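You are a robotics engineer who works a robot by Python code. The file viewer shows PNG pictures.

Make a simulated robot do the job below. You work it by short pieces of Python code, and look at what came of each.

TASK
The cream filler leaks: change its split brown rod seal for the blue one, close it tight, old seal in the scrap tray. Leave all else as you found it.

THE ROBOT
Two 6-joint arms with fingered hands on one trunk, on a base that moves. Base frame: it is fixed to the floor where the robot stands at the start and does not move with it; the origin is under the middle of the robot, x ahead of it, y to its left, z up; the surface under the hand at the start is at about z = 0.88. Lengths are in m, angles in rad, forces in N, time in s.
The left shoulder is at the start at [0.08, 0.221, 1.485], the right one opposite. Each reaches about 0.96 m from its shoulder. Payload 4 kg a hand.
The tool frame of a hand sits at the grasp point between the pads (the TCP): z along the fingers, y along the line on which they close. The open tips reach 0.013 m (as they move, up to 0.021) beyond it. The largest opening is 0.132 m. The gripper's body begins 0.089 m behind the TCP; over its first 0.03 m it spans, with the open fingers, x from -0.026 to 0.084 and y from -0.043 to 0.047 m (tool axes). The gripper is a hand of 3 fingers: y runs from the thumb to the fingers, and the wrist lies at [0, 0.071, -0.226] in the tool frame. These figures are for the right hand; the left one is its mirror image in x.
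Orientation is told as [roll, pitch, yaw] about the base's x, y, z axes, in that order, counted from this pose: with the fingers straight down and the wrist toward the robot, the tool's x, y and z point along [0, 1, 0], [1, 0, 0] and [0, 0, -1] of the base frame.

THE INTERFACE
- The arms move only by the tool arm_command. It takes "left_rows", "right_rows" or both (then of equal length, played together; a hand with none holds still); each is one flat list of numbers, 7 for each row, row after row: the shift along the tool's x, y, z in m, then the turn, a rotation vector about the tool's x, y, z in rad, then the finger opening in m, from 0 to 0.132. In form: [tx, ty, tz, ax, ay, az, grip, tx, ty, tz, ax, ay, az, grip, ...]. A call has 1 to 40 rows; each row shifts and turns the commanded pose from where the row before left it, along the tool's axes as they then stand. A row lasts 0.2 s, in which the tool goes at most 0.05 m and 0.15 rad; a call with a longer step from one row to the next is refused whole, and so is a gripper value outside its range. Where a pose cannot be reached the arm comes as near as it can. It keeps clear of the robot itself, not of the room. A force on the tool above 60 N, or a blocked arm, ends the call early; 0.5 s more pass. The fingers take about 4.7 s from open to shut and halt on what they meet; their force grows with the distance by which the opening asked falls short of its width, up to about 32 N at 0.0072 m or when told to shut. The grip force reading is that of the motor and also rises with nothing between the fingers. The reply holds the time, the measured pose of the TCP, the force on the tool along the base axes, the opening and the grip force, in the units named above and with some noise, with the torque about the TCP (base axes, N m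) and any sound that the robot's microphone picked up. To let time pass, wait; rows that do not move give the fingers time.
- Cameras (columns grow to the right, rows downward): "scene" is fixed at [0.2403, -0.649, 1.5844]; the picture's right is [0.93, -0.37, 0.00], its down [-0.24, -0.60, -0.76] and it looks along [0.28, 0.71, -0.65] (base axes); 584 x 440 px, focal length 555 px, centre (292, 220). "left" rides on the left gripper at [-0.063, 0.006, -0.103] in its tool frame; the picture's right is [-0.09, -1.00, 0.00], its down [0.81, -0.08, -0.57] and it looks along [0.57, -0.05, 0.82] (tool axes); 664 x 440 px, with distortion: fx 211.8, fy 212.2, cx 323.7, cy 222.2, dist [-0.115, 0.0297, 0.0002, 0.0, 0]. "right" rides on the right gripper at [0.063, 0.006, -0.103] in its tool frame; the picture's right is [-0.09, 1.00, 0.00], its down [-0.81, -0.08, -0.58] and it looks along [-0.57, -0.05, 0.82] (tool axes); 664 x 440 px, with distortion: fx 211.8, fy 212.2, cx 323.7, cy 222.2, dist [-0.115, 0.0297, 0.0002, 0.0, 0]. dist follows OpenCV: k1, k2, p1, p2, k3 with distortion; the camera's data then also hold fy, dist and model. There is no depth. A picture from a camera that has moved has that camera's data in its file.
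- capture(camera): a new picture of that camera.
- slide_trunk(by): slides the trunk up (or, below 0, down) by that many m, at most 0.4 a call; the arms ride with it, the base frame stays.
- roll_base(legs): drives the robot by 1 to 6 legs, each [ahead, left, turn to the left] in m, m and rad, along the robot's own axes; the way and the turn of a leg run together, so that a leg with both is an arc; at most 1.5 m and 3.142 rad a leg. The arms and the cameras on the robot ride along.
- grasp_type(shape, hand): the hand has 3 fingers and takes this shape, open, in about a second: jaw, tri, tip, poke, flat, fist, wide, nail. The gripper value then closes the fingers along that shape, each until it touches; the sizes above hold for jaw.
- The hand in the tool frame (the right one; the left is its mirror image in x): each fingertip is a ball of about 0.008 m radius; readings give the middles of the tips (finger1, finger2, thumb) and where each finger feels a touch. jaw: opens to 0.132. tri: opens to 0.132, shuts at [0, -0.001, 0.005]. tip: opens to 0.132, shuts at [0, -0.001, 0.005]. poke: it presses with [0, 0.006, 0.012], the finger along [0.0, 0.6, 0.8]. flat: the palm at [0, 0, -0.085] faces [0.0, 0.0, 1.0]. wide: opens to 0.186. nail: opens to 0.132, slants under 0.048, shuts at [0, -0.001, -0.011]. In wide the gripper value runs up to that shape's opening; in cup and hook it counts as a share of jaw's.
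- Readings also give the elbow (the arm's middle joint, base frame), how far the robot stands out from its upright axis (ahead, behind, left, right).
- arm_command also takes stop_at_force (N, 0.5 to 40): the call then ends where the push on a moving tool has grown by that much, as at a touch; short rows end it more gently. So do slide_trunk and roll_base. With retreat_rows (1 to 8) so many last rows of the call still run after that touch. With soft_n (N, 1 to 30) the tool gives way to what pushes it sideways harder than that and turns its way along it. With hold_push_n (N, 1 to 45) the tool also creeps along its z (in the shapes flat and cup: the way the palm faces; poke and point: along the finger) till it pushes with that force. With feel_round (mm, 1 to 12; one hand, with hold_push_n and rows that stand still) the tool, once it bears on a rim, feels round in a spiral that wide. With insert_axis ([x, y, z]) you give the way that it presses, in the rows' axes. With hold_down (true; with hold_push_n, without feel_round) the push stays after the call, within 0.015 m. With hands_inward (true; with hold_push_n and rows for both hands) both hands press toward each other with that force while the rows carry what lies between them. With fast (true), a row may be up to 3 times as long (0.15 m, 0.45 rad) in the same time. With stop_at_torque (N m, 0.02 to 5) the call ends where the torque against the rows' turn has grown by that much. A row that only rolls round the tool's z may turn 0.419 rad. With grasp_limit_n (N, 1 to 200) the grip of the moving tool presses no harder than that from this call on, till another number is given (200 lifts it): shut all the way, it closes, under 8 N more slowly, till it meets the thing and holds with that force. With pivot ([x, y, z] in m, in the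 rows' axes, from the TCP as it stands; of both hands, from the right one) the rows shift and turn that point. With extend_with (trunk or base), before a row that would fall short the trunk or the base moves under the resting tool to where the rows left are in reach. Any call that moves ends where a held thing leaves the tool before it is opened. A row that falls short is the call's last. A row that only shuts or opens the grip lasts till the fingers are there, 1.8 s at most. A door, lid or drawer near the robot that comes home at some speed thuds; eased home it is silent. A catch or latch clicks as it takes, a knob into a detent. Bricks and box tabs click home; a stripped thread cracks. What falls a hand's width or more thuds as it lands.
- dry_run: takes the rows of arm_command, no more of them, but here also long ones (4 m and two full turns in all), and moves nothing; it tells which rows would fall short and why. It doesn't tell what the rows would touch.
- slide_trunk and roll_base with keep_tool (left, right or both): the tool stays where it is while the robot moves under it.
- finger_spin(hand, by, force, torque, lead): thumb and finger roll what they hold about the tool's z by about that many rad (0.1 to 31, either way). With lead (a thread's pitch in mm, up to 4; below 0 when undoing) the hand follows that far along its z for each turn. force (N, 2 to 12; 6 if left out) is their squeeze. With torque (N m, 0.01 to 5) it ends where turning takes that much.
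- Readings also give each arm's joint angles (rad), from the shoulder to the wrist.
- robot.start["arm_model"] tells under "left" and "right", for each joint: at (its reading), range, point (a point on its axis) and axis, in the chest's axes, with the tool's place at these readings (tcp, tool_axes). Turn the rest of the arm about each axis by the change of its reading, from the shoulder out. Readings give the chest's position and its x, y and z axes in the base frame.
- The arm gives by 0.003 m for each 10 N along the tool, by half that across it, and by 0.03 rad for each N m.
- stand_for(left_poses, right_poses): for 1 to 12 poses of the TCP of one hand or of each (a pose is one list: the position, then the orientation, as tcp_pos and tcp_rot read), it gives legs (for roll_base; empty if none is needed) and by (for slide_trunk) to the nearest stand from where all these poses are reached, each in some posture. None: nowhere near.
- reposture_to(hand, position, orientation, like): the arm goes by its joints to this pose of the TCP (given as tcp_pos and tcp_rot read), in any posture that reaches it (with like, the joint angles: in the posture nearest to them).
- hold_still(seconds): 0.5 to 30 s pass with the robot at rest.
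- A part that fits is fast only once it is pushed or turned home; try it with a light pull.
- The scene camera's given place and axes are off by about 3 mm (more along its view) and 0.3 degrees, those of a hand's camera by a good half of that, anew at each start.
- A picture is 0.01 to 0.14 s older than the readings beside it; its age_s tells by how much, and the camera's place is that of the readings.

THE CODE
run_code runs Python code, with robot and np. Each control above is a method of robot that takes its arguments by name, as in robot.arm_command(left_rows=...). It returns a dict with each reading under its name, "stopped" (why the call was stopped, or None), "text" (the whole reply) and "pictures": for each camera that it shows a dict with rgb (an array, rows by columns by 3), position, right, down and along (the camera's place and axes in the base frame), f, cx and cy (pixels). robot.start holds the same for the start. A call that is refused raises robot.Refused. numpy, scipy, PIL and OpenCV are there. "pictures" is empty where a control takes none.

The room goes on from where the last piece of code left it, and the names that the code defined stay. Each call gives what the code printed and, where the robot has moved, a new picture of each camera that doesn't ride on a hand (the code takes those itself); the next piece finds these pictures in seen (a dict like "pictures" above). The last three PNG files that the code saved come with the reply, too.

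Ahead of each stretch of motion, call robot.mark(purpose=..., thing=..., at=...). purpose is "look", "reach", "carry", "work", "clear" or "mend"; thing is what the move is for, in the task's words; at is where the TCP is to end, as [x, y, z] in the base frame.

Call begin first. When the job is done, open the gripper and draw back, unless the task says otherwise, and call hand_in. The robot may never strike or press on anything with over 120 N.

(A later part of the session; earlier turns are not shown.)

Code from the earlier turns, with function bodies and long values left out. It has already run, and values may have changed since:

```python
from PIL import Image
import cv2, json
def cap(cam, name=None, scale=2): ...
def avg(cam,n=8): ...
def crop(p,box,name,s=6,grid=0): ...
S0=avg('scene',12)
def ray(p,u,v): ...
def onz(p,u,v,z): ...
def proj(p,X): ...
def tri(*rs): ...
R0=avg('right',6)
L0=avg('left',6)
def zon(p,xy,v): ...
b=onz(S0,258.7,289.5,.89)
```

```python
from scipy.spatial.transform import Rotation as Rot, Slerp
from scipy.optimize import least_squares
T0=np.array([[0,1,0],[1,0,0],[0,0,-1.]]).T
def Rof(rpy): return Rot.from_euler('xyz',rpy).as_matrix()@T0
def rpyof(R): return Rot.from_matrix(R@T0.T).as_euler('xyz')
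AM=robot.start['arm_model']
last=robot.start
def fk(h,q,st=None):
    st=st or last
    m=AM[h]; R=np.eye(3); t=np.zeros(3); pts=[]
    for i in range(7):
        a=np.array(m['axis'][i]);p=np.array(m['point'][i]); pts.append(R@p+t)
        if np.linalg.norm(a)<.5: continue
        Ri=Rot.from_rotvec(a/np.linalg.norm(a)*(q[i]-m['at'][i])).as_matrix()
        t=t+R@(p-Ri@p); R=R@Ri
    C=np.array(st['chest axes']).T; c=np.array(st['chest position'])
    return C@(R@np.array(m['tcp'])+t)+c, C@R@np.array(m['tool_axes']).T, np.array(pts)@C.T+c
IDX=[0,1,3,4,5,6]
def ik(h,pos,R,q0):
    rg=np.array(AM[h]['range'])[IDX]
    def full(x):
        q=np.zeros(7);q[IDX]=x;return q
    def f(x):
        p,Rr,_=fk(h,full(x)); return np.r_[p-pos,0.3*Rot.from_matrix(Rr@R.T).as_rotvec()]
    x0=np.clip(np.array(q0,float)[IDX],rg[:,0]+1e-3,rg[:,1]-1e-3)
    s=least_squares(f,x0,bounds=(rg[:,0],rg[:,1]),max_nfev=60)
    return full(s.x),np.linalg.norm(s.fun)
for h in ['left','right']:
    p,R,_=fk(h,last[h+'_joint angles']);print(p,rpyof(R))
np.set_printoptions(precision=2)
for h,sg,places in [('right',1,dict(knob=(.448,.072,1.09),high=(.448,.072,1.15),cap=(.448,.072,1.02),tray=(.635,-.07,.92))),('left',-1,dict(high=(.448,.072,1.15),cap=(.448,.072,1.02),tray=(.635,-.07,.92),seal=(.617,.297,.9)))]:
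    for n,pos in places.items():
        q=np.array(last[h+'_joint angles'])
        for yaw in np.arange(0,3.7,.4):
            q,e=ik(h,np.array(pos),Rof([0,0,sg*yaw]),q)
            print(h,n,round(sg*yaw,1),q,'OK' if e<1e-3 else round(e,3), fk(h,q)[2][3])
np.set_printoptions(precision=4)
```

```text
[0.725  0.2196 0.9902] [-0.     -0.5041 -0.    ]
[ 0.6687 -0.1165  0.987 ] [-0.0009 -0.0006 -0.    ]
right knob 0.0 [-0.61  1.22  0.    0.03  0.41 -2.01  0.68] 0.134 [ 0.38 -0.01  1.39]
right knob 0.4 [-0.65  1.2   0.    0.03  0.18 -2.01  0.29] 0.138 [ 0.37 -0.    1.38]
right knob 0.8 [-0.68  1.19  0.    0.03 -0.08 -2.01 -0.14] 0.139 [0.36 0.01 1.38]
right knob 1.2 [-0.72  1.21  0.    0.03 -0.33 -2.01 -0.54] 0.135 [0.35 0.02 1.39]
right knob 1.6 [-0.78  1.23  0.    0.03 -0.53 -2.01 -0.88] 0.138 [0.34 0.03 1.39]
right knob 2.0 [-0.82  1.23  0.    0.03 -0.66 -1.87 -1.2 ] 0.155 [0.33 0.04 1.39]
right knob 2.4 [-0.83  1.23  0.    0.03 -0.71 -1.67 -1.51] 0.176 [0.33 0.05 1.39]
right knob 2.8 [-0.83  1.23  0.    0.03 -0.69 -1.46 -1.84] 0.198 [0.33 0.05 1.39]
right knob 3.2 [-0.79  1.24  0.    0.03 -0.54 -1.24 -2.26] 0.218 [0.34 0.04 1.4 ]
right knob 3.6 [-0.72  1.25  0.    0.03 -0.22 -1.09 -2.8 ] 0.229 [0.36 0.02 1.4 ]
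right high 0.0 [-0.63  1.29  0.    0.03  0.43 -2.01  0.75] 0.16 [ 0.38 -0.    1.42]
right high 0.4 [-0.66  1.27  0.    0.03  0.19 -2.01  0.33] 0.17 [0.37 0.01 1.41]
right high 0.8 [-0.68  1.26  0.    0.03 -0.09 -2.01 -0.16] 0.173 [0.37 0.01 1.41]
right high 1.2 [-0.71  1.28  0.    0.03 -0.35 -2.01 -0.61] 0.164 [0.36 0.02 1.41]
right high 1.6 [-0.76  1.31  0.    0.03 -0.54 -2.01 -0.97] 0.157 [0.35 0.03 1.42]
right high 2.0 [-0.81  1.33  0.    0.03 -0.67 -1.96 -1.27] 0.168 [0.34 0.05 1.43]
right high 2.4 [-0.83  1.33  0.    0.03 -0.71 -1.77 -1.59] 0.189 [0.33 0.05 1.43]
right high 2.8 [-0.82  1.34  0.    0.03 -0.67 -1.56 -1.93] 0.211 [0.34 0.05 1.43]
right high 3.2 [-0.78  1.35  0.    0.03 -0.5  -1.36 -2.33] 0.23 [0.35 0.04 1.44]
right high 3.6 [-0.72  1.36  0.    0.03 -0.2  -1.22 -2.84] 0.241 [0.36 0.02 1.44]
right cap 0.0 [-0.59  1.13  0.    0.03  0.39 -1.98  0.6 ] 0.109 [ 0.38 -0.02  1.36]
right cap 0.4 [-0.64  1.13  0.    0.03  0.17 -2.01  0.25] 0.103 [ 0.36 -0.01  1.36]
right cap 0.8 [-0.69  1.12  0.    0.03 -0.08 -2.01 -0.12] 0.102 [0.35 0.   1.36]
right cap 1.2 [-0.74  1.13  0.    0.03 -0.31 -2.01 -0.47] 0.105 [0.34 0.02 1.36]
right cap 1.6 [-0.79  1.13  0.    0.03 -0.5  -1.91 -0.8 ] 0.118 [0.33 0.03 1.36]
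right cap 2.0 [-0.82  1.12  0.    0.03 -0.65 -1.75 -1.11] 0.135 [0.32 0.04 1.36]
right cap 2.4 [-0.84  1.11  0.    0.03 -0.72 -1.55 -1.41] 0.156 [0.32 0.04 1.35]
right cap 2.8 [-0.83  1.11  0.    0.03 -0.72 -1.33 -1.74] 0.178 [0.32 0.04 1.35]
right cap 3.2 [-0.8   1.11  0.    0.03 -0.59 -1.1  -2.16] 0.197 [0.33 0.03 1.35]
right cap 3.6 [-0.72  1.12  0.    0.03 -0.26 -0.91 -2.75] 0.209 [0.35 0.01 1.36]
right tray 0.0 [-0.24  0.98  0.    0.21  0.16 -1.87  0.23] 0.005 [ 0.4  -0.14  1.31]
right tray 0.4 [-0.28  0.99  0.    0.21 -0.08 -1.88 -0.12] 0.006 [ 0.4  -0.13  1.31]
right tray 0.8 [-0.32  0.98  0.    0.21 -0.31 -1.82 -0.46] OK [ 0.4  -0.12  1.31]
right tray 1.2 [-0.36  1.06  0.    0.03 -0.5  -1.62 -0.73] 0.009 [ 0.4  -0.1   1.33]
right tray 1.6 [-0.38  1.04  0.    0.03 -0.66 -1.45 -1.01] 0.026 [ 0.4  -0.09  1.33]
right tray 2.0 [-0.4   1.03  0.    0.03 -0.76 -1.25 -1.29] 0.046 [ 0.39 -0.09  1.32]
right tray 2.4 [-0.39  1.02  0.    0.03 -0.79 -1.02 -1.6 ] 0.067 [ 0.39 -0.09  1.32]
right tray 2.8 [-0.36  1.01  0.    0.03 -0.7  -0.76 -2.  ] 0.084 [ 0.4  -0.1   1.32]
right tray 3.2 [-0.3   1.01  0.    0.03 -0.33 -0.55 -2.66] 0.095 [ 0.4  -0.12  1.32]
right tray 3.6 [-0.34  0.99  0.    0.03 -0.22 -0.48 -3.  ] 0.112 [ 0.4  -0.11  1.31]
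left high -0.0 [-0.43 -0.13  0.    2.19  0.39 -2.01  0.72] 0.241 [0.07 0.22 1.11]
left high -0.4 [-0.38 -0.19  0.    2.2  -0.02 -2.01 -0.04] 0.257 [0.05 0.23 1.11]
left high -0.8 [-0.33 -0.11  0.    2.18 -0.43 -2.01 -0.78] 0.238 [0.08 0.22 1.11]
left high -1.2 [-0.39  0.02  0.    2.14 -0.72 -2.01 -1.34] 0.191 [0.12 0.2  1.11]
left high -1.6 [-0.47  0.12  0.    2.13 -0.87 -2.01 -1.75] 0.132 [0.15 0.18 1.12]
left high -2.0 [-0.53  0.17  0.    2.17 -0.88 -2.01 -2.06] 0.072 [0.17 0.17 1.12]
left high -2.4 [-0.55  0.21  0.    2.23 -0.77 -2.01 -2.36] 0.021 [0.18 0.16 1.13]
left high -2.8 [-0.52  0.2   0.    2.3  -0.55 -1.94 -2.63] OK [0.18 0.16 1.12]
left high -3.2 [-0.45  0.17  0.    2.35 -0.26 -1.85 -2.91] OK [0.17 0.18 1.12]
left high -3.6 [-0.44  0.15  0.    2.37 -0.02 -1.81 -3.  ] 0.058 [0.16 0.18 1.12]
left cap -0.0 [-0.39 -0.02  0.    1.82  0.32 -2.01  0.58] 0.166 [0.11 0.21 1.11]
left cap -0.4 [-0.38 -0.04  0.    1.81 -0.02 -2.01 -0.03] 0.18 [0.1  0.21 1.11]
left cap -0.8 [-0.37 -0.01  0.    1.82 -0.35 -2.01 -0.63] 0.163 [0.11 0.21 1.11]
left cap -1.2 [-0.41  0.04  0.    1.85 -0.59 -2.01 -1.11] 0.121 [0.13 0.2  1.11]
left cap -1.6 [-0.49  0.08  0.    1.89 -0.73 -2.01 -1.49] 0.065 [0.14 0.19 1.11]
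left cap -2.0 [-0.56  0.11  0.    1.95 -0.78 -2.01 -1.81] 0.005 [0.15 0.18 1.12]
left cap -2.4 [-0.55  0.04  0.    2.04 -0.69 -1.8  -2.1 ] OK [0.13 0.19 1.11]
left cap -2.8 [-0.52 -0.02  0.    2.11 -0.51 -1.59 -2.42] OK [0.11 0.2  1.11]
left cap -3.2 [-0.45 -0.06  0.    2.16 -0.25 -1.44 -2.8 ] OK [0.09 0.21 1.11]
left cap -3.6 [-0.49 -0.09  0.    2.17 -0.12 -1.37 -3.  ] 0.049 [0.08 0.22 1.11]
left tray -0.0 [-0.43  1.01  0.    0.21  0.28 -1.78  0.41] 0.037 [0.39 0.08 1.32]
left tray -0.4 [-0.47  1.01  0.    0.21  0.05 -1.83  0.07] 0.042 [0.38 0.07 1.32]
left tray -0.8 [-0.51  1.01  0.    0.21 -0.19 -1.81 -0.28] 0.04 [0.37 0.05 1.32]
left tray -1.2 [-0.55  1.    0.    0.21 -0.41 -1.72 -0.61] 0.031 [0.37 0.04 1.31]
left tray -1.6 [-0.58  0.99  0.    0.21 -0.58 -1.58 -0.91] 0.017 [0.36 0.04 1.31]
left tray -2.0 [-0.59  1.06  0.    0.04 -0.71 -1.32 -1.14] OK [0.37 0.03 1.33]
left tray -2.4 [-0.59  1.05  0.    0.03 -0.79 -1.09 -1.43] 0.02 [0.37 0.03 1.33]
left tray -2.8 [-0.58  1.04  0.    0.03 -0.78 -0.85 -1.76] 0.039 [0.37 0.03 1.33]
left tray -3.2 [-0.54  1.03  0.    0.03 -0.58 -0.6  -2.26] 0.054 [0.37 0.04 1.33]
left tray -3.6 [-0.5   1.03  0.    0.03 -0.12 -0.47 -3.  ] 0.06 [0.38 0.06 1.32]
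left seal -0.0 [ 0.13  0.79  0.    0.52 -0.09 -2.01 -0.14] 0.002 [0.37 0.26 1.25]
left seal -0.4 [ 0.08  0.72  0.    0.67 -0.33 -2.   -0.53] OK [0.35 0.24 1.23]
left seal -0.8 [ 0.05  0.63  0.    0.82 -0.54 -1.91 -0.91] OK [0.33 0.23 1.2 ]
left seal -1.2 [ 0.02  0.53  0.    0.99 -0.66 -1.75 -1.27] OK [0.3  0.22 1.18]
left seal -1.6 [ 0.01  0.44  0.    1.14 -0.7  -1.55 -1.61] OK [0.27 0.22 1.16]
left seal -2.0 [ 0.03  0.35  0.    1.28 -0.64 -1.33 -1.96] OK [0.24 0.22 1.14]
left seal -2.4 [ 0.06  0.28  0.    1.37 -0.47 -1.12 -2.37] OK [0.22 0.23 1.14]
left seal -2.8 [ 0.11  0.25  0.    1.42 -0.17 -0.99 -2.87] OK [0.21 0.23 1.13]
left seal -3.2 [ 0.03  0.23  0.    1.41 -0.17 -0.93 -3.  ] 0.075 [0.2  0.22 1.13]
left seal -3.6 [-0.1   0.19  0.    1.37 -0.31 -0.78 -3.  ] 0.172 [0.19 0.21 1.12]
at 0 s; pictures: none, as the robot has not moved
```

```python
np.set_printoptions(precision=2)
def seed(h): return np.array([-.5,.1,0,2.0,-.5,-1.6,-2.4])
for h,sg,places in [('right',1,dict(high=(.448,.072,1.13),cap=(.448,.072,1.02),park=(.47,-.19,1.12))),('left',-1,dict(knob=(.448,.072,1.09),tray=(.635,-.07,.92)))]:
    for n,pos in places.items():
        for yaw in np.arange(2.0,3.7,.2):
            q,e=ik(h,np.array(pos),Rof([0,0,sg*yaw]),seed(h))
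            print(h,n,round(sg*yaw,1),q,'OK' if e<1e-3 else round(e,3), fk(h,q)[2][3])
np.set_printoptions(precision=4)
def rowsfrom(poses,grips):
    rows=[]
    for (p0,Ra),(p1,Rb),g in zip(poses[:-1],poses[1:],grips):
        rows+= list(Ra.T@(p1-p0))+list(Rot.from_matrix(Ra.T@Rb).as_rotvec())+[g]
    return [float(x) for x in rows]
print(robot.stand_for(left_poses=[[.448,.072,1.14,0,0,-2.8],[.448,.072,1.03,0,0,-2.8],[.635,-.07,.92,0,0,-2.8],[.617,.297,.9,0,0,-2.7]],right_poses=[[.448,.072,1.13,0,0,3.0],[.448,.072,1.02,0,0,2.6],[.448,.072,1.02,0,0,-2.8]])['text'])
```

```text
right high 2.0 [-0.78  0.35  0.    1.81 -0.85 -2.01 -1.76] 0.09 [ 0.2  -0.1   1.15]
right high 2.2 [-0.8   0.37  0.    1.85 -0.85 -2.01 -1.92] 0.058 [ 0.2  -0.1   1.15]
right high 2.4 [-0.82  0.37  0.    1.89 -0.82 -2.01 -2.07] 0.028 [ 0.2  -0.1   1.15]
right high 2.6 [-0.82  0.38  0.    1.94 -0.77 -2.01 -2.23] OK [ 0.2  -0.09  1.15]
right high 2.8 [-0.81  0.35  0.    1.99 -0.68 -1.92 -2.37] OK [ 0.19 -0.1   1.15]
right high 3.0 [-0.8   0.33  0.    2.03 -0.57 -1.84 -2.51] OK [ 0.19 -0.11  1.14]
right high 3.2 [-0.77  0.3   0.    2.06 -0.44 -1.78 -2.65] OK [ 0.19 -0.12  1.14]
right high 3.4 [-0.74  0.29  0.    2.09 -0.31 -1.73 -2.81] OK [ 0.19 -0.13  1.14]
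right high 3.6 [-0.71  0.28  0.    2.1  -0.16 -1.7  -2.97] OK [ 0.19 -0.13  1.13]
right cap 2.0 [-0.8   0.32  0.    1.63 -0.75 -2.01 -1.55] 0.033 [ 0.19 -0.11  1.14]
right cap 2.2 [-0.82  0.31  0.    1.68 -0.77 -2.01 -1.72] 0.002 [ 0.18 -0.11  1.14]
right cap 2.4 [-0.82  0.28  0.    1.73 -0.75 -1.9  -1.87] OK [ 0.17 -0.12  1.13]
right cap 2.6 [-0.82  0.24  0.    1.78 -0.7  -1.79 -2.02] OK [ 0.17 -0.13  1.13]
right cap 2.8 [-0.81  0.21  0.    1.83 -0.63 -1.68 -2.18] OK [ 0.16 -0.14  1.13]
right cap 3.0 [-0.8   0.18  0.    1.87 -0.54 -1.58 -2.34] OK [ 0.15 -0.15  1.12]
right cap 3.2 [-0.77  0.15  0.    1.9  -0.44 -1.5  -2.52] OK [ 0.15 -0.16  1.12]
right cap 3.4 [-0.74  0.13  0.    1.93 -0.31 -1.43 -2.71] OK [ 0.14 -0.16  1.12]
right cap 3.6 [-0.71  0.12  0.    1.94 -0.16 -1.39 -2.92] OK [ 0.14 -0.17  1.12]
right park 2.0 [-0.25  0.16  0.    2.19 -0.79 -2.01 -2.23] 0.017 [ 0.17 -0.2   1.12]
right park 2.2 [-0.25  0.17  0.    2.23 -0.71 -1.98 -2.38] OK [ 0.18 -0.2   1.12]
right park 2.4 [-0.23  0.14  0.    2.27 -0.6  -1.9  -2.51] OK [ 0.17 -0.2   1.12]
right park 2.6 [-0.2   0.11  0.    2.3  -0.47 -1.83 -2.65] OK [ 0.16 -0.21  1.12]
right park 2.8 [-0.17  0.09  0.    2.32 -0.33 -1.77 -2.8 ] OK [ 0.15 -0.21  1.11]
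right park 3.0 [-0.13  0.08  0.    2.34 -0.18 -1.74 -2.96] OK [ 0.15 -0.21  1.11]
right park 3.2 [-0.15  0.07  0.    2.35 -0.09 -1.71 -3.  ] 0.034 [ 0.14 -0.21  1.11]
right park 3.4 [-0.19  0.06  0.    2.35 -0.03 -1.7  -3.  ] 0.08 [ 0.14 -0.21  1.11]
right park 3.6 [-0.21  0.08  0.    2.36  0.06 -1.75 -3.  ] 0.125 [ 0.15 -0.21  1.11]
left knob -2.0 [-0.53  0.13  0.    2.08 -0.82 -2.01 -1.95] 0.041 [0.15 0.18 1.12]
left knob -2.2 [-0.55  0.15  0.    2.11 -0.8  -2.01 -2.1 ] 0.013 [0.16 0.17 1.12]
left knob -2.4 [-0.55  0.14  0.    2.15 -0.73 -1.96 -2.25] OK [0.16 0.17 1.12]
left knob -2.6 [-0.54  0.11  0.    2.19 -0.63 -1.86 -2.39] OK [0.15 0.18 1.12]
left knob -2.8 [-0.52  0.08  0.    2.23 -0.52 -1.78 -2.53] OK [0.14 0.19 1.11]
left knob -3.0 [-0.49  0.06  0.    2.26 -0.39 -1.71 -2.69] OK [0.13 0.19 1.11]
left knob -3.2 [-0.45  0.04  0.    2.28 -0.25 -1.66 -2.86] OK [0.13 0.2  1.11]
left knob -3.4 [-0.42  0.03  0.    2.29 -0.12 -1.62 -3.  ] 0.008 [0.12 0.2  1.11]
left knob -3.6 [-0.48  0.01  0.    2.29 -0.09 -1.6  -3.  ] 0.055 [0.12 0.2  1.11]
left tray -2.0 [-0.59  0.9   0.    0.38 -0.69 -1.45 -1.26] OK [0.34 0.04 1.28]
left tray -2.2 [-0.59  0.77  0.    0.62 -0.71 -1.41 -1.48] OK [0.32 0.06 1.24]
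left tray -2.4 [-0.59  0.7   0.    0.76 -0.7  -1.33 -1.68] OK [0.3  0.07 1.22]
left tray -2.6 [-0.58  0.64  0.    0.87 -0.66 -1.24 -1.88] OK [0.29 0.08 1.21]
left tray -2.8 [-0.57  0.59  0.    0.96 -0.59 -1.14 -2.09] OK [0.28 0.09 1.19]
left tray -3.0 [-0.55  0.55  0.    1.02 -0.49 -1.05 -2.31] OK [0.27 0.1  1.18]
left tray -3.2 [-0.53  0.52  0.    1.07 -0.36 -0.98 -2.56] OK [0.27 0.11 1.18]
left tray -3.4 [-0.51  0.5   0.    1.09 -0.2  -0.93 -2.83] OK [0.27 0.12 1.17]
left tray -3.6 [-0.51  0.5   0.    1.1  -0.11 -0.9  -3.  ] 0.019 [0.27 0.12 1.17]
legs: [[0.075, 0.0, 0.0]]
by: 0.0
at 0 s; pictures: scene
```

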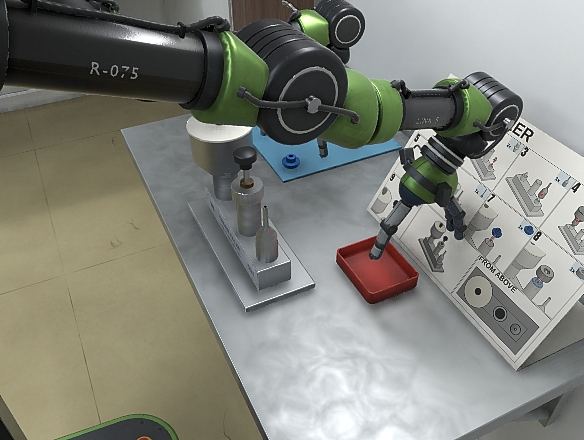

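```python
def pose(h,st=None):
    st=st or last
    return np.array(st[h+'_tcp_pos']),Rof(st[h+'_tcp_rot'])
def ease(n):
    t=np.linspace(0,1,n+1); a=.2; v=1/(1-a)
    return np.where(t<a,v*t*t/(2*a),np.where(t>1-a,1-v*(1-t)**2/(2*a),v*(t-a/2)))
def jpath(h,p1,R1,n,bump=(0,0,0)):
    q0=np.array(last[h+'_joint angles']); q1,e=ik(h,np.array(p1),R1,seed(h)); assert e<2e-3,e
    p0,Ra=pose(h); pf,Rf,_=fk(h,q0); dp=p0-pf; dr=Rot.from_matrix(Ra@Rf.T).as_rotvec()
    out=[]
    for s in ease(n):
        p,R,_=fk(h,q0+(q1-q0)*s)
        out.append((p+dp*(1-s)+np.array(bump)*np.sin(np.pi*s),Rot.from_rotvec(dr*(1-s)).as_matrix()@R))
    return out
N=28
PL=jpath('left',(.448,.072,1.145),Rof([0,0,-2.9]),N)
PR=jpath('right',(.48,-.16,1.11),Rof([0,0,2.6]),N)
for (p,R),(p2,R2) in list(zip(PL,PR))[::2]:
    print(p,rpyof(R).round(2),'|',p2,rpyof(R2).round(2))
lr=rowsfrom(PL,np.linspace(.128,.066,N)); rr=rowsfrom(PR,np.linspace(.128,.084,N))
for r in (lr,rr):
    a=np.reshape(r,(-1,7));print(np.linalg.norm(a[:,:3],axis=1).max(),np.linalg.norm(a[:,3:6],axis=1).max())
print(robot.dry_run(left_rows=lr,right_rows=rr)['text'])
```

```text
[0.7289 0.2212 0.9867] [ 0.  -0.5  0. ] | [ 0.6724 -0.1139  0.9861] [0. 0. 0.]
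[0.7293 0.2139 0.9897] [ 0.   -0.51 -0.05] | [ 0.6765 -0.1104  0.985 ] [ 0.02 -0.02  0.04]
[0.7289 0.1921 0.9987] [ 0.01 -0.55 -0.2 ] | [ 0.687  -0.1001  0.9831] [ 0.08 -0.09  0.15]
[0.7222 0.1569 1.0138] [ 0.04 -0.59 -0.46] | [ 0.6983 -0.084   0.9838] [ 0.14 -0.2   0.34]
[0.7066 0.1202 1.0305] [ 0.1  -0.62 -0.76] | [ 0.7018 -0.0683  0.989 ] [ 0.16 -0.32  0.57]
[0.6837 0.0884 1.0461] [ 0.17 -0.62 -1.07] | [ 0.6958 -0.0566  0.9974] [ 0.13 -0.42  0.82]
[0.6551 0.0629 1.0603] [ 0.24 -0.59 -1.38] | [ 0.6814 -0.0499  1.0076] [ 0.07 -0.48  1.09]
[0.6227 0.0447 1.0732] [ 0.28 -0.52 -1.66] | [ 0.66   -0.0493  1.0189] [-0.01 -0.5   1.37]
[0.5885 0.0341 1.085 ] [ 0.3  -0.44 -1.92] | [ 0.6334 -0.0551  1.0309] [-0.09 -0.47  1.65]
[0.5542 0.031  1.0964] [ 0.29 -0.34 -2.15] | [ 0.603  -0.0675  1.0439] [-0.14 -0.4   1.9 ]
[0.5211 0.035  1.1081] [ 0.25 -0.23 -2.37] | [ 0.5704 -0.0862  1.0583] [-0.15 -0.3   2.12]
[0.4905 0.0453 1.1207] [ 0.17 -0.13 -2.58] | [ 0.5364 -0.1107  1.0753] [-0.13 -0.18  2.32]
[0.4659 0.0587 1.1334] [ 0.08 -0.05 -2.76] | [ 0.5054 -0.1367  1.0932] [-0.07 -0.08  2.48]
[0.4523 0.0685 1.142 ] [ 0.02 -0.01 -2.86] | [ 0.4864 -0.154   1.1056] [-0.02 -0.02  2.57]
[0.448 0.072 1.145] [-0.  -0.  -2.9] | [ 0.48 -0.16  1.11] [ 0.  -0.   2.6]
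0.021740753679775855 0.13932311223816043
0.02364581197655382 0.13267615323513765
every row is in reach
left fingertips at the last pose, as now bent (base frame): [[0.371, 0.066, 1.142], [0.377, 0.043, 1.142], [0.518, 0.09, 1.143]]
right fingertips at the last pose, as now bent (base frame): [[0.406, -0.134, 1.106], [0.419, -0.113, 1.106], [0.54, -0.2, 1.107]]
at 0 s; pictures: scene
```

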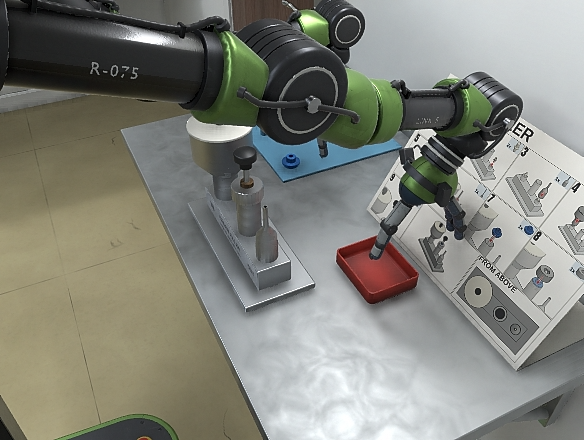

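```python
PL=jpath('left',(.448,.072,1.14),Rof([0,0,-2.9]),N,bump=(0.015,.075,.05))
PR=jpath('right',(.48,-.16,1.11),Rof([0,0,2.6]),N,bump=(-.01,-.08,.01))
for (p,R),(p2,R2) in list(zip(PL,PR))[::2]:
    print(p,(p+R@[0,.071,-.226]),'|',p2,(p2+R2@[0,.071,-.226]))
lr=rowsfrom(PL,np.linspace(.128,.066,N)); rr=rowsfrom(PR,np.linspace(.128,.084,N))
print(robot.dry_run(left_rows=lr,right_rows=rr)['text'])
o,d=ray(S0,450,75); print(o+d*(.11-o[1])/d[1])
print(zon(S0,(.436,.186),123.5))
```

```text
[0.7289 0.2212 0.9867] [0.6829 0.2209 1.2191] | [ 0.6724 -0.1139  0.9861] [ 0.7436 -0.1139  1.212 ]
[0.73   0.2177 0.992 ] [0.6812 0.2199 1.2238] | [ 0.676  -0.1144  0.9855] [ 0.7425 -0.1167  1.2129]
[0.7316 0.207  1.0081] [0.6755 0.2169 1.2381] | [ 0.685  -0.1161  0.9851] [ 0.7383 -0.1252  1.2158]
[0.7284 0.1895 1.0344] [0.6641 0.212  1.2613] | [ 0.694  -0.1187  0.9881] [ 0.7281 -0.1389  1.2217]
[0.7161 0.1703 1.0619] [0.6479 0.2056 1.2861] | [ 0.6951 -0.1216  0.9957] [ 0.7122 -0.1528  1.2299]
[0.6958 0.152  1.0859] [0.6281 0.1972 1.3084] | [ 0.6873 -0.1243  1.0059] [ 0.6918 -0.1638  1.2394]
[0.6689 0.1351 1.1053] [0.6048 0.1861 1.3276] | [ 0.6718 -0.1268  1.0172] [ 0.6673 -0.171   1.25  ]
[0.6371 0.1197 1.1196] [0.578  0.1718 1.3431] | [ 0.65   -0.1293  1.0289] [ 0.6389 -0.1736  1.2614]
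[0.6023 0.1062 1.1291] [0.5479 0.1543 1.3546] | [ 0.6238 -0.132   1.0405] [ 0.6069 -0.1717  1.2735]
[0.5663 0.0946 1.1344] [0.5149 0.1341 1.3622] | [ 0.5946 -0.1352  1.0523] [ 0.5715 -0.1654  1.2861]
[0.5306 0.0851 1.1367] [0.4793 0.112  1.3664] | [ 0.5637 -0.1395  1.065 ] [ 0.5329 -0.1557  1.2993]
[0.4967 0.0779 1.1376] [0.4418 0.0892 1.3677] | [ 0.532  -0.1454  1.0796] [ 0.4914 -0.1437  1.313 ]
[0.4688 0.0737 1.1384] [0.4073 0.0696 1.3672] | [ 0.5034 -0.1526  1.0952] [ 0.4522 -0.1323  1.3256]
[0.453  0.0723 1.1395] [0.3861 0.0585 1.3663] | [ 0.4859 -0.158   1.1061] [ 0.4276 -0.1256  1.3334]
[0.448 0.072 1.14 ] [0.3791 0.055  1.366 ] | [ 0.48 -0.16  1.11] [ 0.4192 -0.1234  1.336 ]
right hand would fall short: row 4, 5, 6, 7, 8, 9, 10, 11, 12, 13, 14, 15, 16, 18, 21, 22, 23, 24, 25, 26 (row 4: joint 5 at its end (1 is at the shoulder); short by 0.004 m and 0.087 rad; another posture of the arm reaches the last pose; with extend_with the robot looks for a place from which the rows are in reach)
left fingertips at the last pose, as now bent (base frame): [[0.371, 0.067, 1.136], [0.376, 0.043, 1.136], [0.518, 0.09, 1.137]]
right fingertips at the last pose, as now bent (base frame): [[0.407, -0.134, 1.106], [0.419, -0.113, 1.106], [0.541, -0.2, 1.107]]
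[0.8525 0.11   1.1375]
(np.float64(1.0873), np.float64(217.56), np.float64(1.745))
at 0 s; pictures: scene
```

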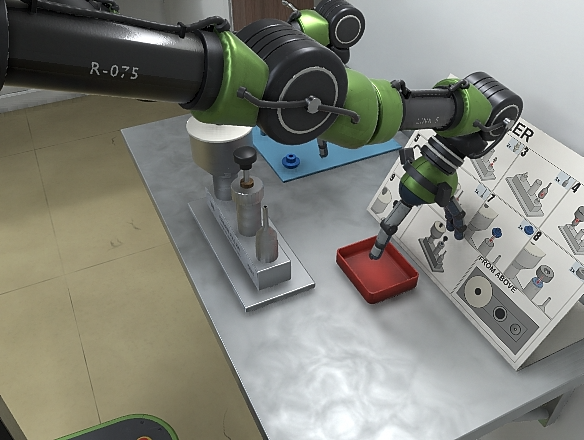

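```python
def jpath(h,p1,R1,n,bump=(0,0,0),qb=np.zeros(7)):
    q0=np.array(last[h+'_joint angles']); q1,e=ik(h,np.array(p1),R1,seed(h)); assert e<2e-3,e
    p0,Ra=pose(h); pf,Rf,_=fk(h,q0); dp=p0-pf; dr=Rot.from_matrix(Ra@Rf.T).as_rotvec()
    out=[]
    for s in ease(n):
        p,R,_=fk(h,q0+(q1-q0)*s+np.array(qb)*np.sin(np.pi*s))
        out.append((p+dp*(1-s)+np.array(bump)*np.sin(np.pi*s),Rot.from_rotvec(dr*(1-s)).as_matrix()@R))
    return out
c1=np.array([.7326,-.3228,.88]);c2=np.array([.702,.0957,.88]);c3=np.array([.8525,.11,1.1375]);cn=np.cross(c2-c1,c3-c2);cn/=-np.linalg.norm(cn)*np.sign(cn[0])
PR=jpath('right',(.49,-.18,1.11),Rof([0,0,2.6]),N,qb=(.13,0,0,.12,0,.03,0))
gR=np.linspace(.128,.084,N)
for (p,R),g in list(zip(PR[1:],gR))[::2]:
    print(p,p+R@[0,.071,-.226],min((p+R@[x,s*(g/2+.008),.005]-c1)@cn-.008 for x in(-.012,.012) for s in(1,-1)).round(3))
rr=rowsfrom(PR,gR)
print(robot.dry_run(left_rows=lr,right_rows=rr)['text'])
```

```text
[ 0.6743 -0.114   0.9862] [ 0.7439 -0.1148  1.2126] 0.018
[ 0.6884 -0.115   0.9875] [ 0.7452 -0.1221  1.2174] 0.01
[ 0.7124 -0.118   0.9939] [ 0.7448 -0.1367  1.2278] -0.003
[ 0.7343 -0.1235  1.0086] [ 0.7372 -0.1556  1.2433] -0.005
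[ 0.7425 -0.1293  1.0267] [ 0.7215 -0.1712  1.259 ] 0.008
[ 0.7369 -0.134   1.0448] [ 0.6988 -0.1816  1.2737] 0.034
[ 0.7192 -0.137   1.0601] [ 0.6704 -0.1863  1.2866] 0.068
[ 0.6918 -0.1389  1.0717] [ 0.6375 -0.1853  1.2975] 0.093
[ 0.6572 -0.1407  1.0797] [ 0.6011 -0.1796  1.3066] 0.118
[ 0.618  -0.1442  1.0854] [ 0.5622 -0.1708  1.3141] 0.148
[ 0.5764 -0.1509  1.0907] [ 0.5211 -0.1607  1.3209] 0.182
[ 0.5352 -0.1618  1.0977] [ 0.4788 -0.1513  1.3275] 0.218
[ 0.506  -0.1727  1.1048] [ 0.4473 -0.1458  1.3328] 0.247
[ 0.4918 -0.1791  1.1094] [ 0.4312 -0.1436  1.3356] 0.262
every row is in reach
left fingertips at the last pose, as now bent (base frame): [[0.371, 0.067, 1.136], [0.376, 0.043, 1.136], [0.518, 0.09, 1.137]]
right fingertips at the last pose, as now bent (base frame): [[0.417, -0.154, 1.106], [0.429, -0.134, 1.106], [0.551, -0.221, 1.107]]
at 0 s; pictures: scene
```

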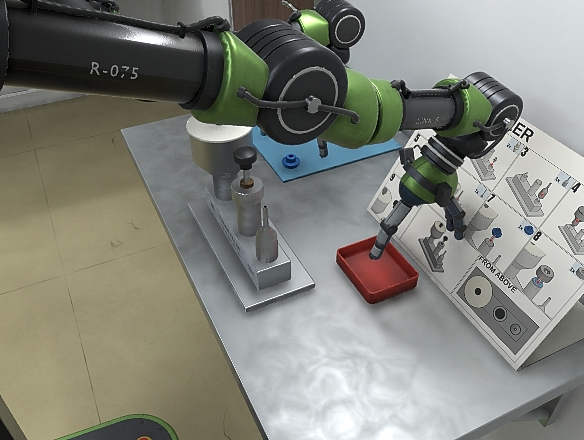

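```python
gR=np.maximum(.132-.0055*np.arange(1,N+1),.084)
for qb in [(.13,0,0,0,0,0,0),(.13,-.05,0,0,0,0,0),(.13,-.15,0,.2,0,0,0),(.13,-.1,0,.1,0,0,-.1),(.13,-.08,0,0,0,0,0)]:
    PR=jpath('right',(.49,-.18,1.11),Rof([0,0,2.6]),N,qb=qb)
    cl=[min((p+R@[x,s*(g/2+.008),.005]-c1)@cn-.008 for x in(-.012,.012) for s in(1,-1)) for (p,R),g in zip(PR[1:],gR)]
    print(qb,np.round(cl[:10],3),min(p[2] for p,R in PR),max(p[0] for p,R in PR))
PR=jpath('right',(.49,-.18,1.11),Rof([0,0,2.6]),N,qb=(.13,-.05,0,0,0,0,0))
rr=rowsfrom(PR,gR)
print(robot.dry_run(left_rows=lr,right_rows=rr)['text'])
```

```text
(0.13, 0, 0, 0, 0, 0, 0) [0.019 0.018 0.016 0.012 0.009 0.007 0.007 0.011 0.017 0.025] 0.9831625391428747 0.7152787350133398
(0.13, -0.05, 0, 0, 0, 0, 0) [0.019 0.019 0.017 0.013 0.01  0.008 0.01  0.014 0.02  0.028] 0.9688897562320526 0.6981892481364937
(0.13, -0.15, 0, 0.2, 0, 0, 0) [0.019 0.018 0.015 0.011 0.007 0.006 0.009 0.016 0.025 0.037] 0.9701438449145063 0.7015377326081723
(0.13, -0.1, 0, 0.1, 0, 0, -0.1) [0.019 0.018 0.016 0.012 0.009 0.008 0.011 0.018 0.027 0.038] 0.9702569499623265 0.6978867983864973
(0.13, -0.08, 0, 0, 0, 0, 0) [0.019 0.019 0.017 0.014 0.011 0.01  0.011 0.016 0.023 0.031] 0.9559090650733844 0.689409513017513
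every row is in reach
left fingertips at the last pose, as now bent (base frame): [[0.371, 0.067, 1.136], [0.376, 0.043, 1.136], [0.518, 0.09, 1.137]]
right fingertips at the last pose, as now bent (base frame): [[0.417, -0.154, 1.106], [0.429, -0.134, 1.106], [0.55, -0.221, 1.107]]
at 0 s; pictures: scene
```

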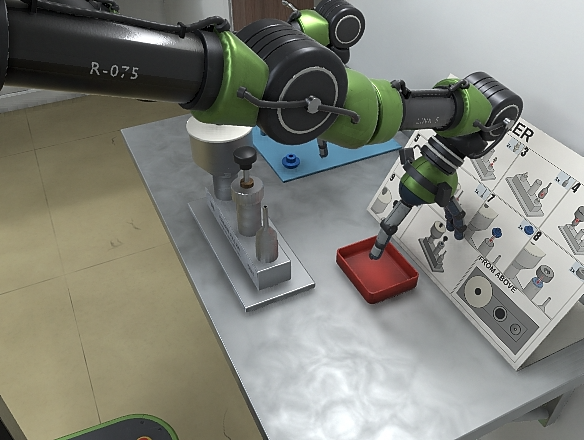

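```python
q0=np.array(last['right_joint angles']); q1,e=ik('right',np.array((.49,-.18,1.11)),Rof([0,0,2.6]),seed('right'))
p0,Ra=pose('right'); pf,Rf,_=fk('right',q0); dp=p0-pf
SS=ease(N)
def mk(x):
    B=np.zeros((3,7));B[:,IDX]=x.reshape(3,6); out=[];qs=[]
    for s in SS:
        q=q0+(q1-q0)*s+sum(B[k]*np.sin((k+1)*np.pi*s) for k in range(3)); p,R,_=fk('right',q); out.append((p+dp*(1-s),R));qs.append(q)
    return out,np.array(qs)
def clr(P): return np.array([min((p+R@[x,s*(g/2+.008),.005]-c1)@cn-.008 for x in(-.012,.012) for s in(1,-1)) for (p,R),g in zip(P[1:],gR)])
def cost(x):
    P,qs=mk(x); pp=np.array([p for p,R in P]); line=p0+SS[:,None]*(pp[-1]-p0)
    return np.r_[30*np.minimum(clr(P)-(.019+.1*SS[1:]),0),30*np.minimum(qs[:,5]-(-2.0145+.03*np.minimum(SS*5,1)),0),10*np.minimum(pp[:,2]-.965,0),10*np.minimum(qs[:,3]-.268-SS*.8,0),((pp-line)*[.4,1.5,.4]).ravel(),.25*x*np.repeat([1,2,4],6)]
sol=least_squares(cost,np.zeros(18),max_nfev=30)
PR,qs=mk(sol.x); print(clr(PR).round(3))
for (p,R),q in list(zip(PR,qs))[::2]: print(p,p+R@[0,.071,-.226],q.round(2))
rr=rowsfrom(PR,gR);a=np.reshape(rr,(-1,7));print(np.linalg.norm(a[:,:3],axis=1).max(),np.linalg.norm(a[:,3:6],axis=1).max())
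print(robot.dry_run(left_rows=lr,right_rows=rr)['text'])
```

```text
[0.02  0.021 0.022 0.024 0.028 0.036 0.046 0.057 0.067 0.076 0.086 0.097 0.105 0.112 0.122 0.134 0.147 0.162 0.176 0.191 0.205 0.218 0.231 0.243 0.252 0.259
 0.263 0.264]
[ 0.6724 -0.1139  0.9861] [ 0.7433 -0.1137  1.2121] [-0.16  1.06  0.    0.27  0.11 -2.01  0.17]
[ 0.6711 -0.1129  0.9811] [ 0.7422 -0.1222  1.2069] [-0.15  1.04  0.    0.28  0.12 -2.01  0.09]
[ 0.6656 -0.1102  0.9696] [ 0.7381 -0.1468  1.1921] [-0.11  1.    0.    0.32  0.13 -2.   -0.16]
[ 0.6559 -0.1092  0.9627] [ 0.7306 -0.1828  1.1751] [-0.06  0.94  0.    0.4   0.14 -1.99 -0.54]
[ 0.6511 -0.1159  0.9694] [ 0.7235 -0.2122  1.1734] [-0.01  0.86  0.    0.53  0.12 -1.98 -0.9 ]
[ 0.6527 -0.1283  0.9852] [ 0.7158 -0.2277  1.1908] [ 0.01  0.79  0.    0.72  0.07 -1.97 -1.18]
[ 0.6531 -0.141   1.0053] [ 0.7009 -0.2299  1.2195] [ 0.02  0.71  0.    0.95 -0.01 -1.96 -1.39]
[ 0.6427 -0.1499  1.0245] [ 0.6745 -0.2221  1.2479] [ 0.    0.63  0.    1.18 -0.09 -1.96 -1.58]
[ 0.6177 -0.1549  1.0381] [ 0.638  -0.2084  1.268 ] [-0.02  0.53  0.    1.4  -0.18 -1.97 -1.76]
[ 0.5829 -0.1582  1.0461] [ 0.5959 -0.1924  1.2802] [-0.06  0.44  0.    1.6  -0.25 -1.96 -1.95]
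[ 0.5476 -0.162   1.0539] [ 0.5518 -0.1762  1.2904] [-0.1   0.34  0.    1.78 -0.32 -1.94 -2.15]
[ 0.5197 -0.1674  1.0678] [ 0.5064 -0.1612  1.3043] [-0.14  0.26  0.    1.95 -0.38 -1.9  -2.34]
[ 0.5021 -0.1736  1.0882] [ 0.4646 -0.15    1.3209] [-0.18  0.19  0.    2.1  -0.43 -1.84 -2.5 ]
[ 0.493  -0.1783  1.1042] [ 0.4382 -0.1448  1.3322] [-0.21  0.16  0.    2.19 -0.46 -1.81 -2.59]
[ 0.49 -0.18  1.11] [ 0.4292 -0.1434  1.336 ] [-0.22  0.14  0.    2.22 -0.47 -1.79 -2.62]
0.018594033400794324 0.18515194467309865
every row is in reach
left fingertips at the last pose, as now bent (base frame): [[0.371, 0.067, 1.136], [0.376, 0.043, 1.136], [0.518, 0.09, 1.137]]
right fingertips at the last pose, as now bent (base frame): [[0.417, -0.155, 1.107], [0.429, -0.134, 1.107], [0.551, -0.221, 1.107]]
at 0 s; pictures: scene
```

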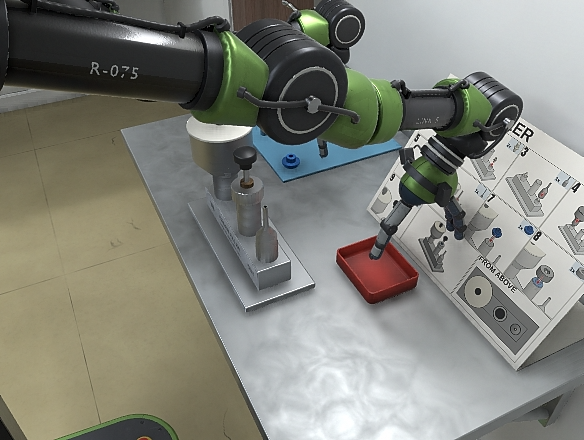

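```python
N=36;SS=ease(N);gR=np.maximum(.132-.0055*np.arange(1,N+1),.084)
PR,qs=mk(sol.x)
PL=jpath('left',(.448,.072,1.14),Rof([0,0,-2.9]),N,bump=(0.015,.075,.05))
lr=rowsfrom(PL,np.maximum(.132-.004*np.arange(1,N+1),.064)); rr=rowsfrom(PR,gR)
CMD={'left':PL[-1],'right':PR[-1]};G={'left':.064,'right':.084}
def show(r,hs=('left','right')):
    global last
    last=r
    print('t',r['time'],'stopped',r['stopped'])
    std={'tcp_pos','tcp_rot','contact_force','wrist_torque','finger_gap','grip_force'}
    for h in hs: print(h,*[f"{k}={r[h+'_'+k]}" for k in ['tcp_pos','tcp_rot','contact_force','wrist_torque','finger_gap','grip_force']])
    for l in r['text'].split('\n'):
        k=l.split(':')[0]
        if k not in robot.start: print('  >',l)
robot.mark(purpose='reach',thing='knob of the cream filler',at=[.448,.072,1.14])
show(robot.arm_command(left_rows=lr,right_rows=rr))
S1=avg('scene');L1=avg('left',4);R1=avg('right',4)
crop(L1,(0,0,664,440),'a.png',2);crop(R1,(0,0,664,440),'b.png',2);crop(S1,(360,70,584,380),'c.png',5)
```

```text
t 8.6 stopped None
left tcp_pos=[0.4471, 0.0737, 1.1409] tcp_rot=[-0.003, -0.001, -2.899] contact_force=[-0.9, 0.8, -0.2] wrist_torque=[-0.03, -0.03, 0.0] finger_gap=0.0632 grip_force=0.0
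right tcp_pos=[0.4852, -0.1816, 1.1108] tcp_rot=[-0.006, 0.0, 2.602] contact_force=[-0.2, 0.8, -0.1] wrist_torque=[-0.02, -0.02, 0.03] finger_gap=0.0841 grip_force=0.1
  > left joints allow a turn about the tool's z of: [0.349, -0.349]
  > right joints allow a turn about the tool's z of: [0.524, -0.349]
at 9 s; pictures: scene, a.png, b.png, c.png
```

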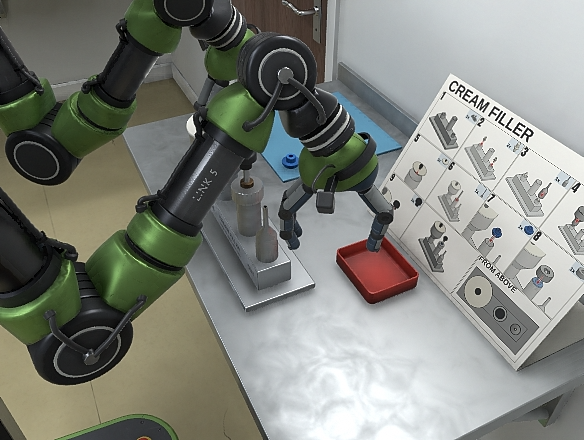

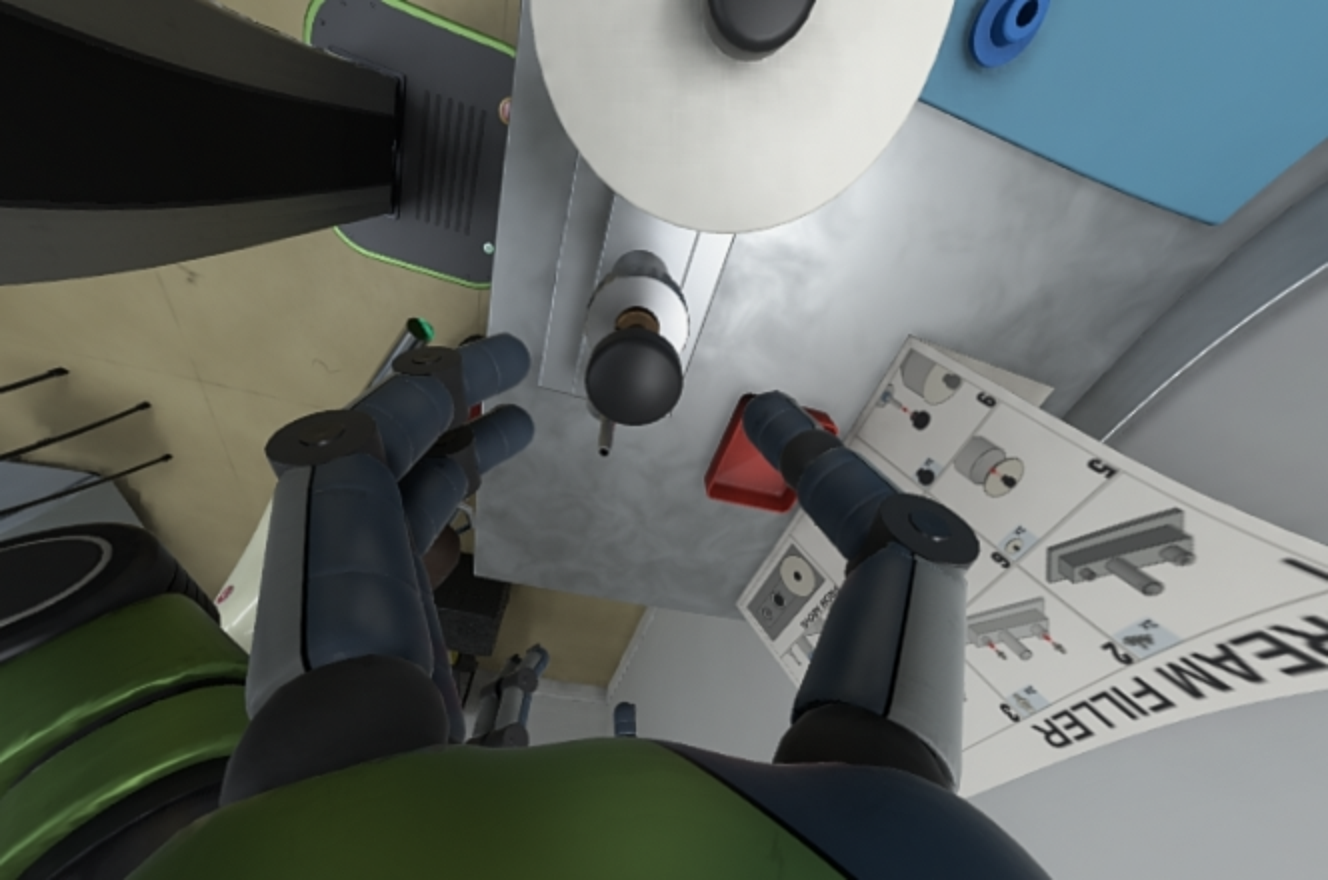

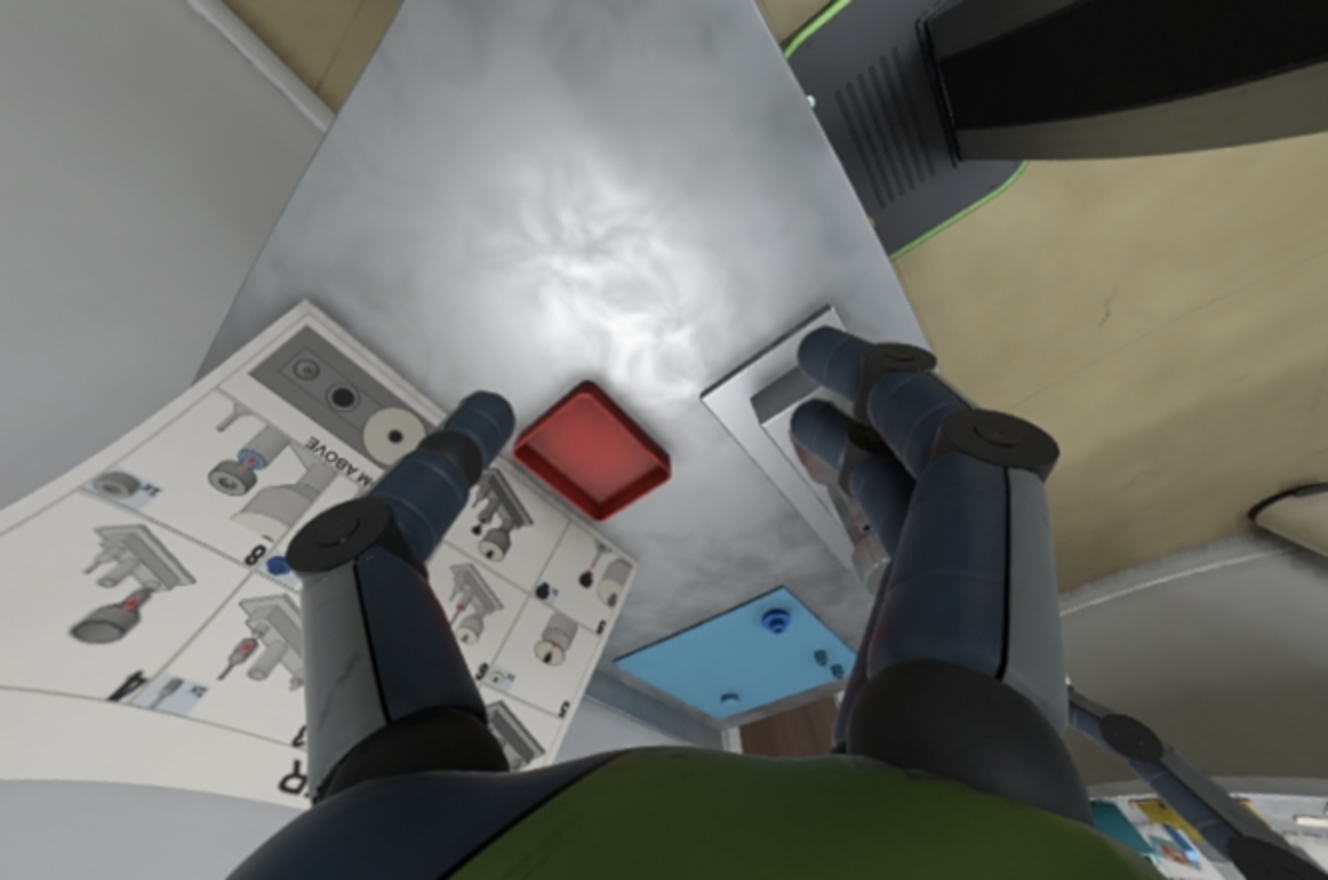

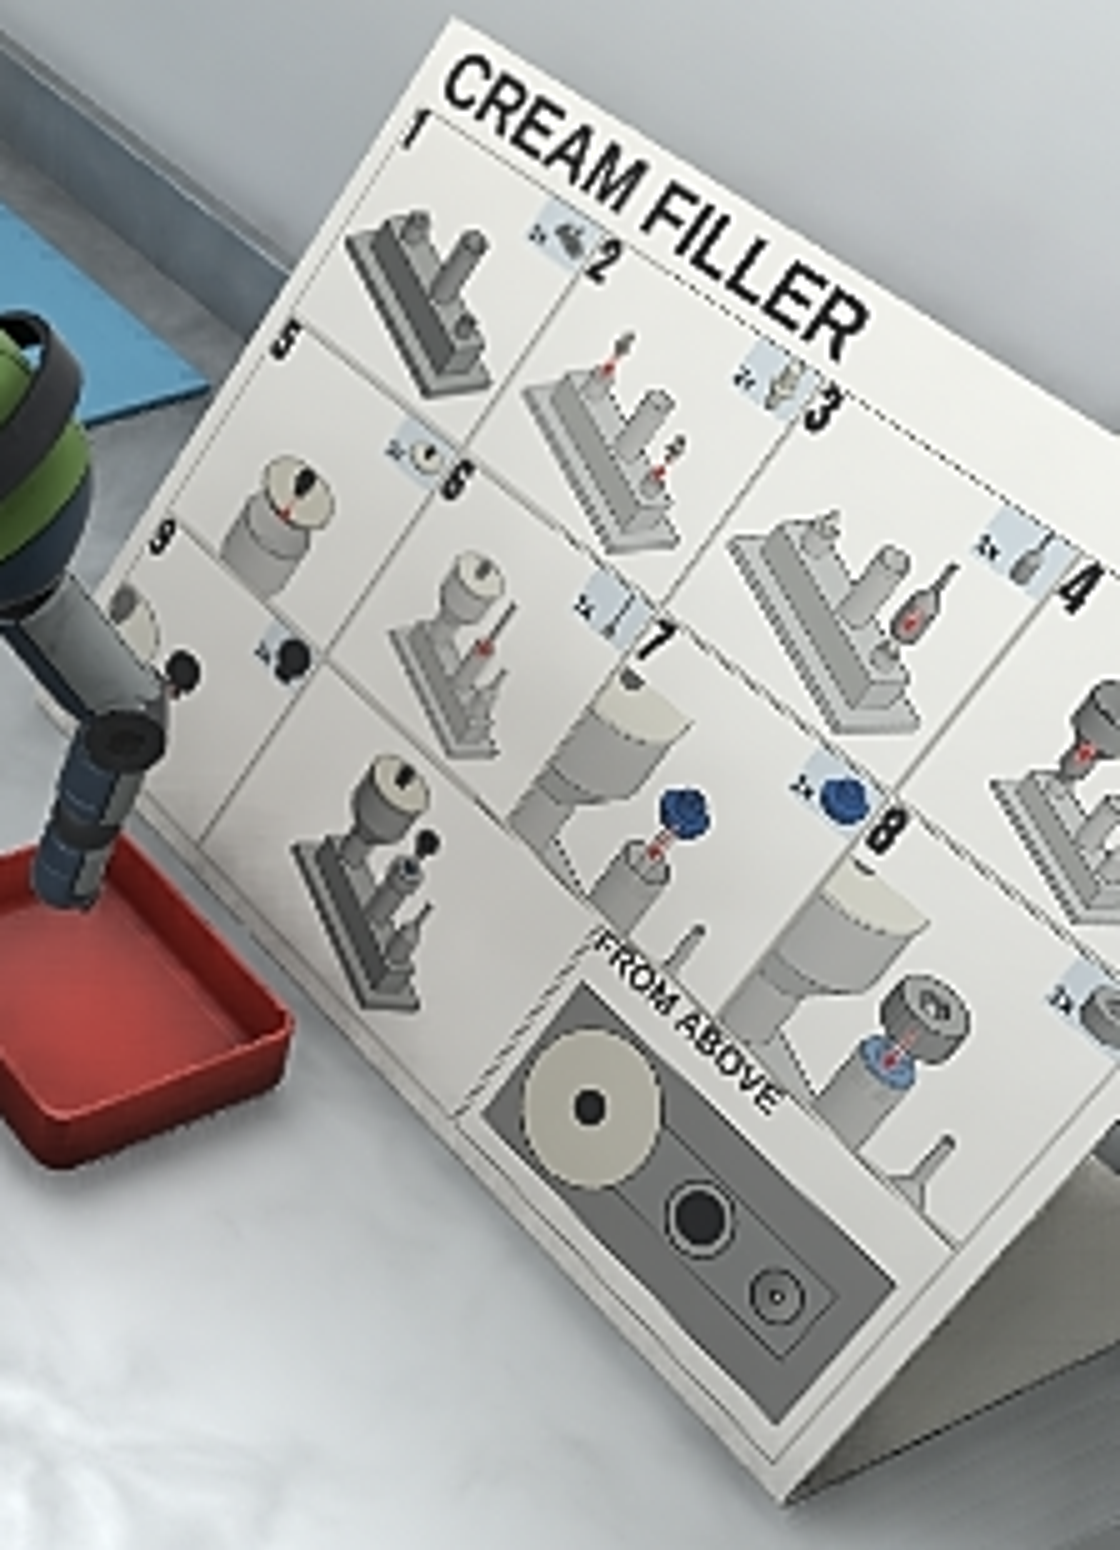

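```python
crop(L1,(270,105,370,240),'a.png',9,10)
crop(L1,(420,160,520,260),'b.png',9,10)
crop(L1,(470,0,540,50),'c.png',12,10)
rs=[robot.capture(camera='left') for _ in range(6)]
for r in rs: print(r.get('left_tcp_pos'),r.get('right_tcp_pos'),r['pictures']['left']['position'],r['pictures']['left']['along'])
print(rs[0]['text']);print(last['text'])
```

```text
None None [0.4258 0.1343 1.246 ] [ 0.1892 -0.5399 -0.8202]
None None [0.4258 0.1343 1.246 ] [ 0.1892 -0.5399 -0.8202]
None None [0.4258 0.1343 1.246 ] [ 0.1892 -0.5399 -0.8202]
None None [0.4258 0.1343 1.246 ] [ 0.1892 -0.5399 -0.8202]
None None [0.4258 0.1343 1.246 ] [ 0.1892 -0.5399 -0.8202]
None None [0.4258 0.1343 1.246 ] [ 0.1892 -0.5399 -0.8202]
taken
time: 8.6
left_tcp_pos: [0.4471, 0.0737, 1.1409]
left_tcp_rot: [-0.003, -0.001, -2.899]
left_contact_force: [-0.9, 0.8, -0.2]
left_wrist_torque: [-0.03, -0.03, 0.0]
left_finger_gap: 0.0632
left_grip_force: 0.0
left_shape: jaw
left_fingertips: [[-0.0117, 0.0406, 0.0053], [0.0121, 0.0398, 0.005], [0.0002, -0.0415, 0.0037]]
left_joint angles: [-0.508, 0.164, 0.0, 2.32, -0.483, -1.894, -2.686]
left_elbow: [0.1665, 0.172, 1.1234]
right_tcp_pos: [0.4852, -0.1816, 1.1108]
right_tcp_rot: [-0.006, 0.0, 2.602]
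right_contact_force: [-0.2, 0.8, -0.1]
right_wrist_torque: [-0.02, -0.02, 0.03]
right_finger_gap: 0.0841
right_grip_force: 0.1
right_shape: jaw
right_fingertips: [[0.0127, 0.0486, 0.0049], [-0.0125, 0.049, 0.0055], [-0.0007, -0.0514, 0.0035]]
right_joint angles: [-0.213, 0.127, 0.0, 2.246, -0.464, -1.796, -2.628]
right_elbow: [0.1619, -0.2036, 1.1205]
left joints allow a turn about the tool's z of: [0.349, -0.349]
right joints allow a turn about the tool's z of: [0.524, -0.349]
trunk travel left (down, up): [-0.737, 0.103]
robot x, y, heading: [0.0017, -0.002, -0.001]
stands out: [0.557, 0.29, 0.318, 0.306]
chest position: [0.0037, 0.001, 1.4846]
chest axes: [[1.0, 0.0, -0.0019], [0.0, 1.0, 0.0003], [0.0019, -0.0003, 1.0]]
at 9 s; pictures: a.png, b.png, c.png
```

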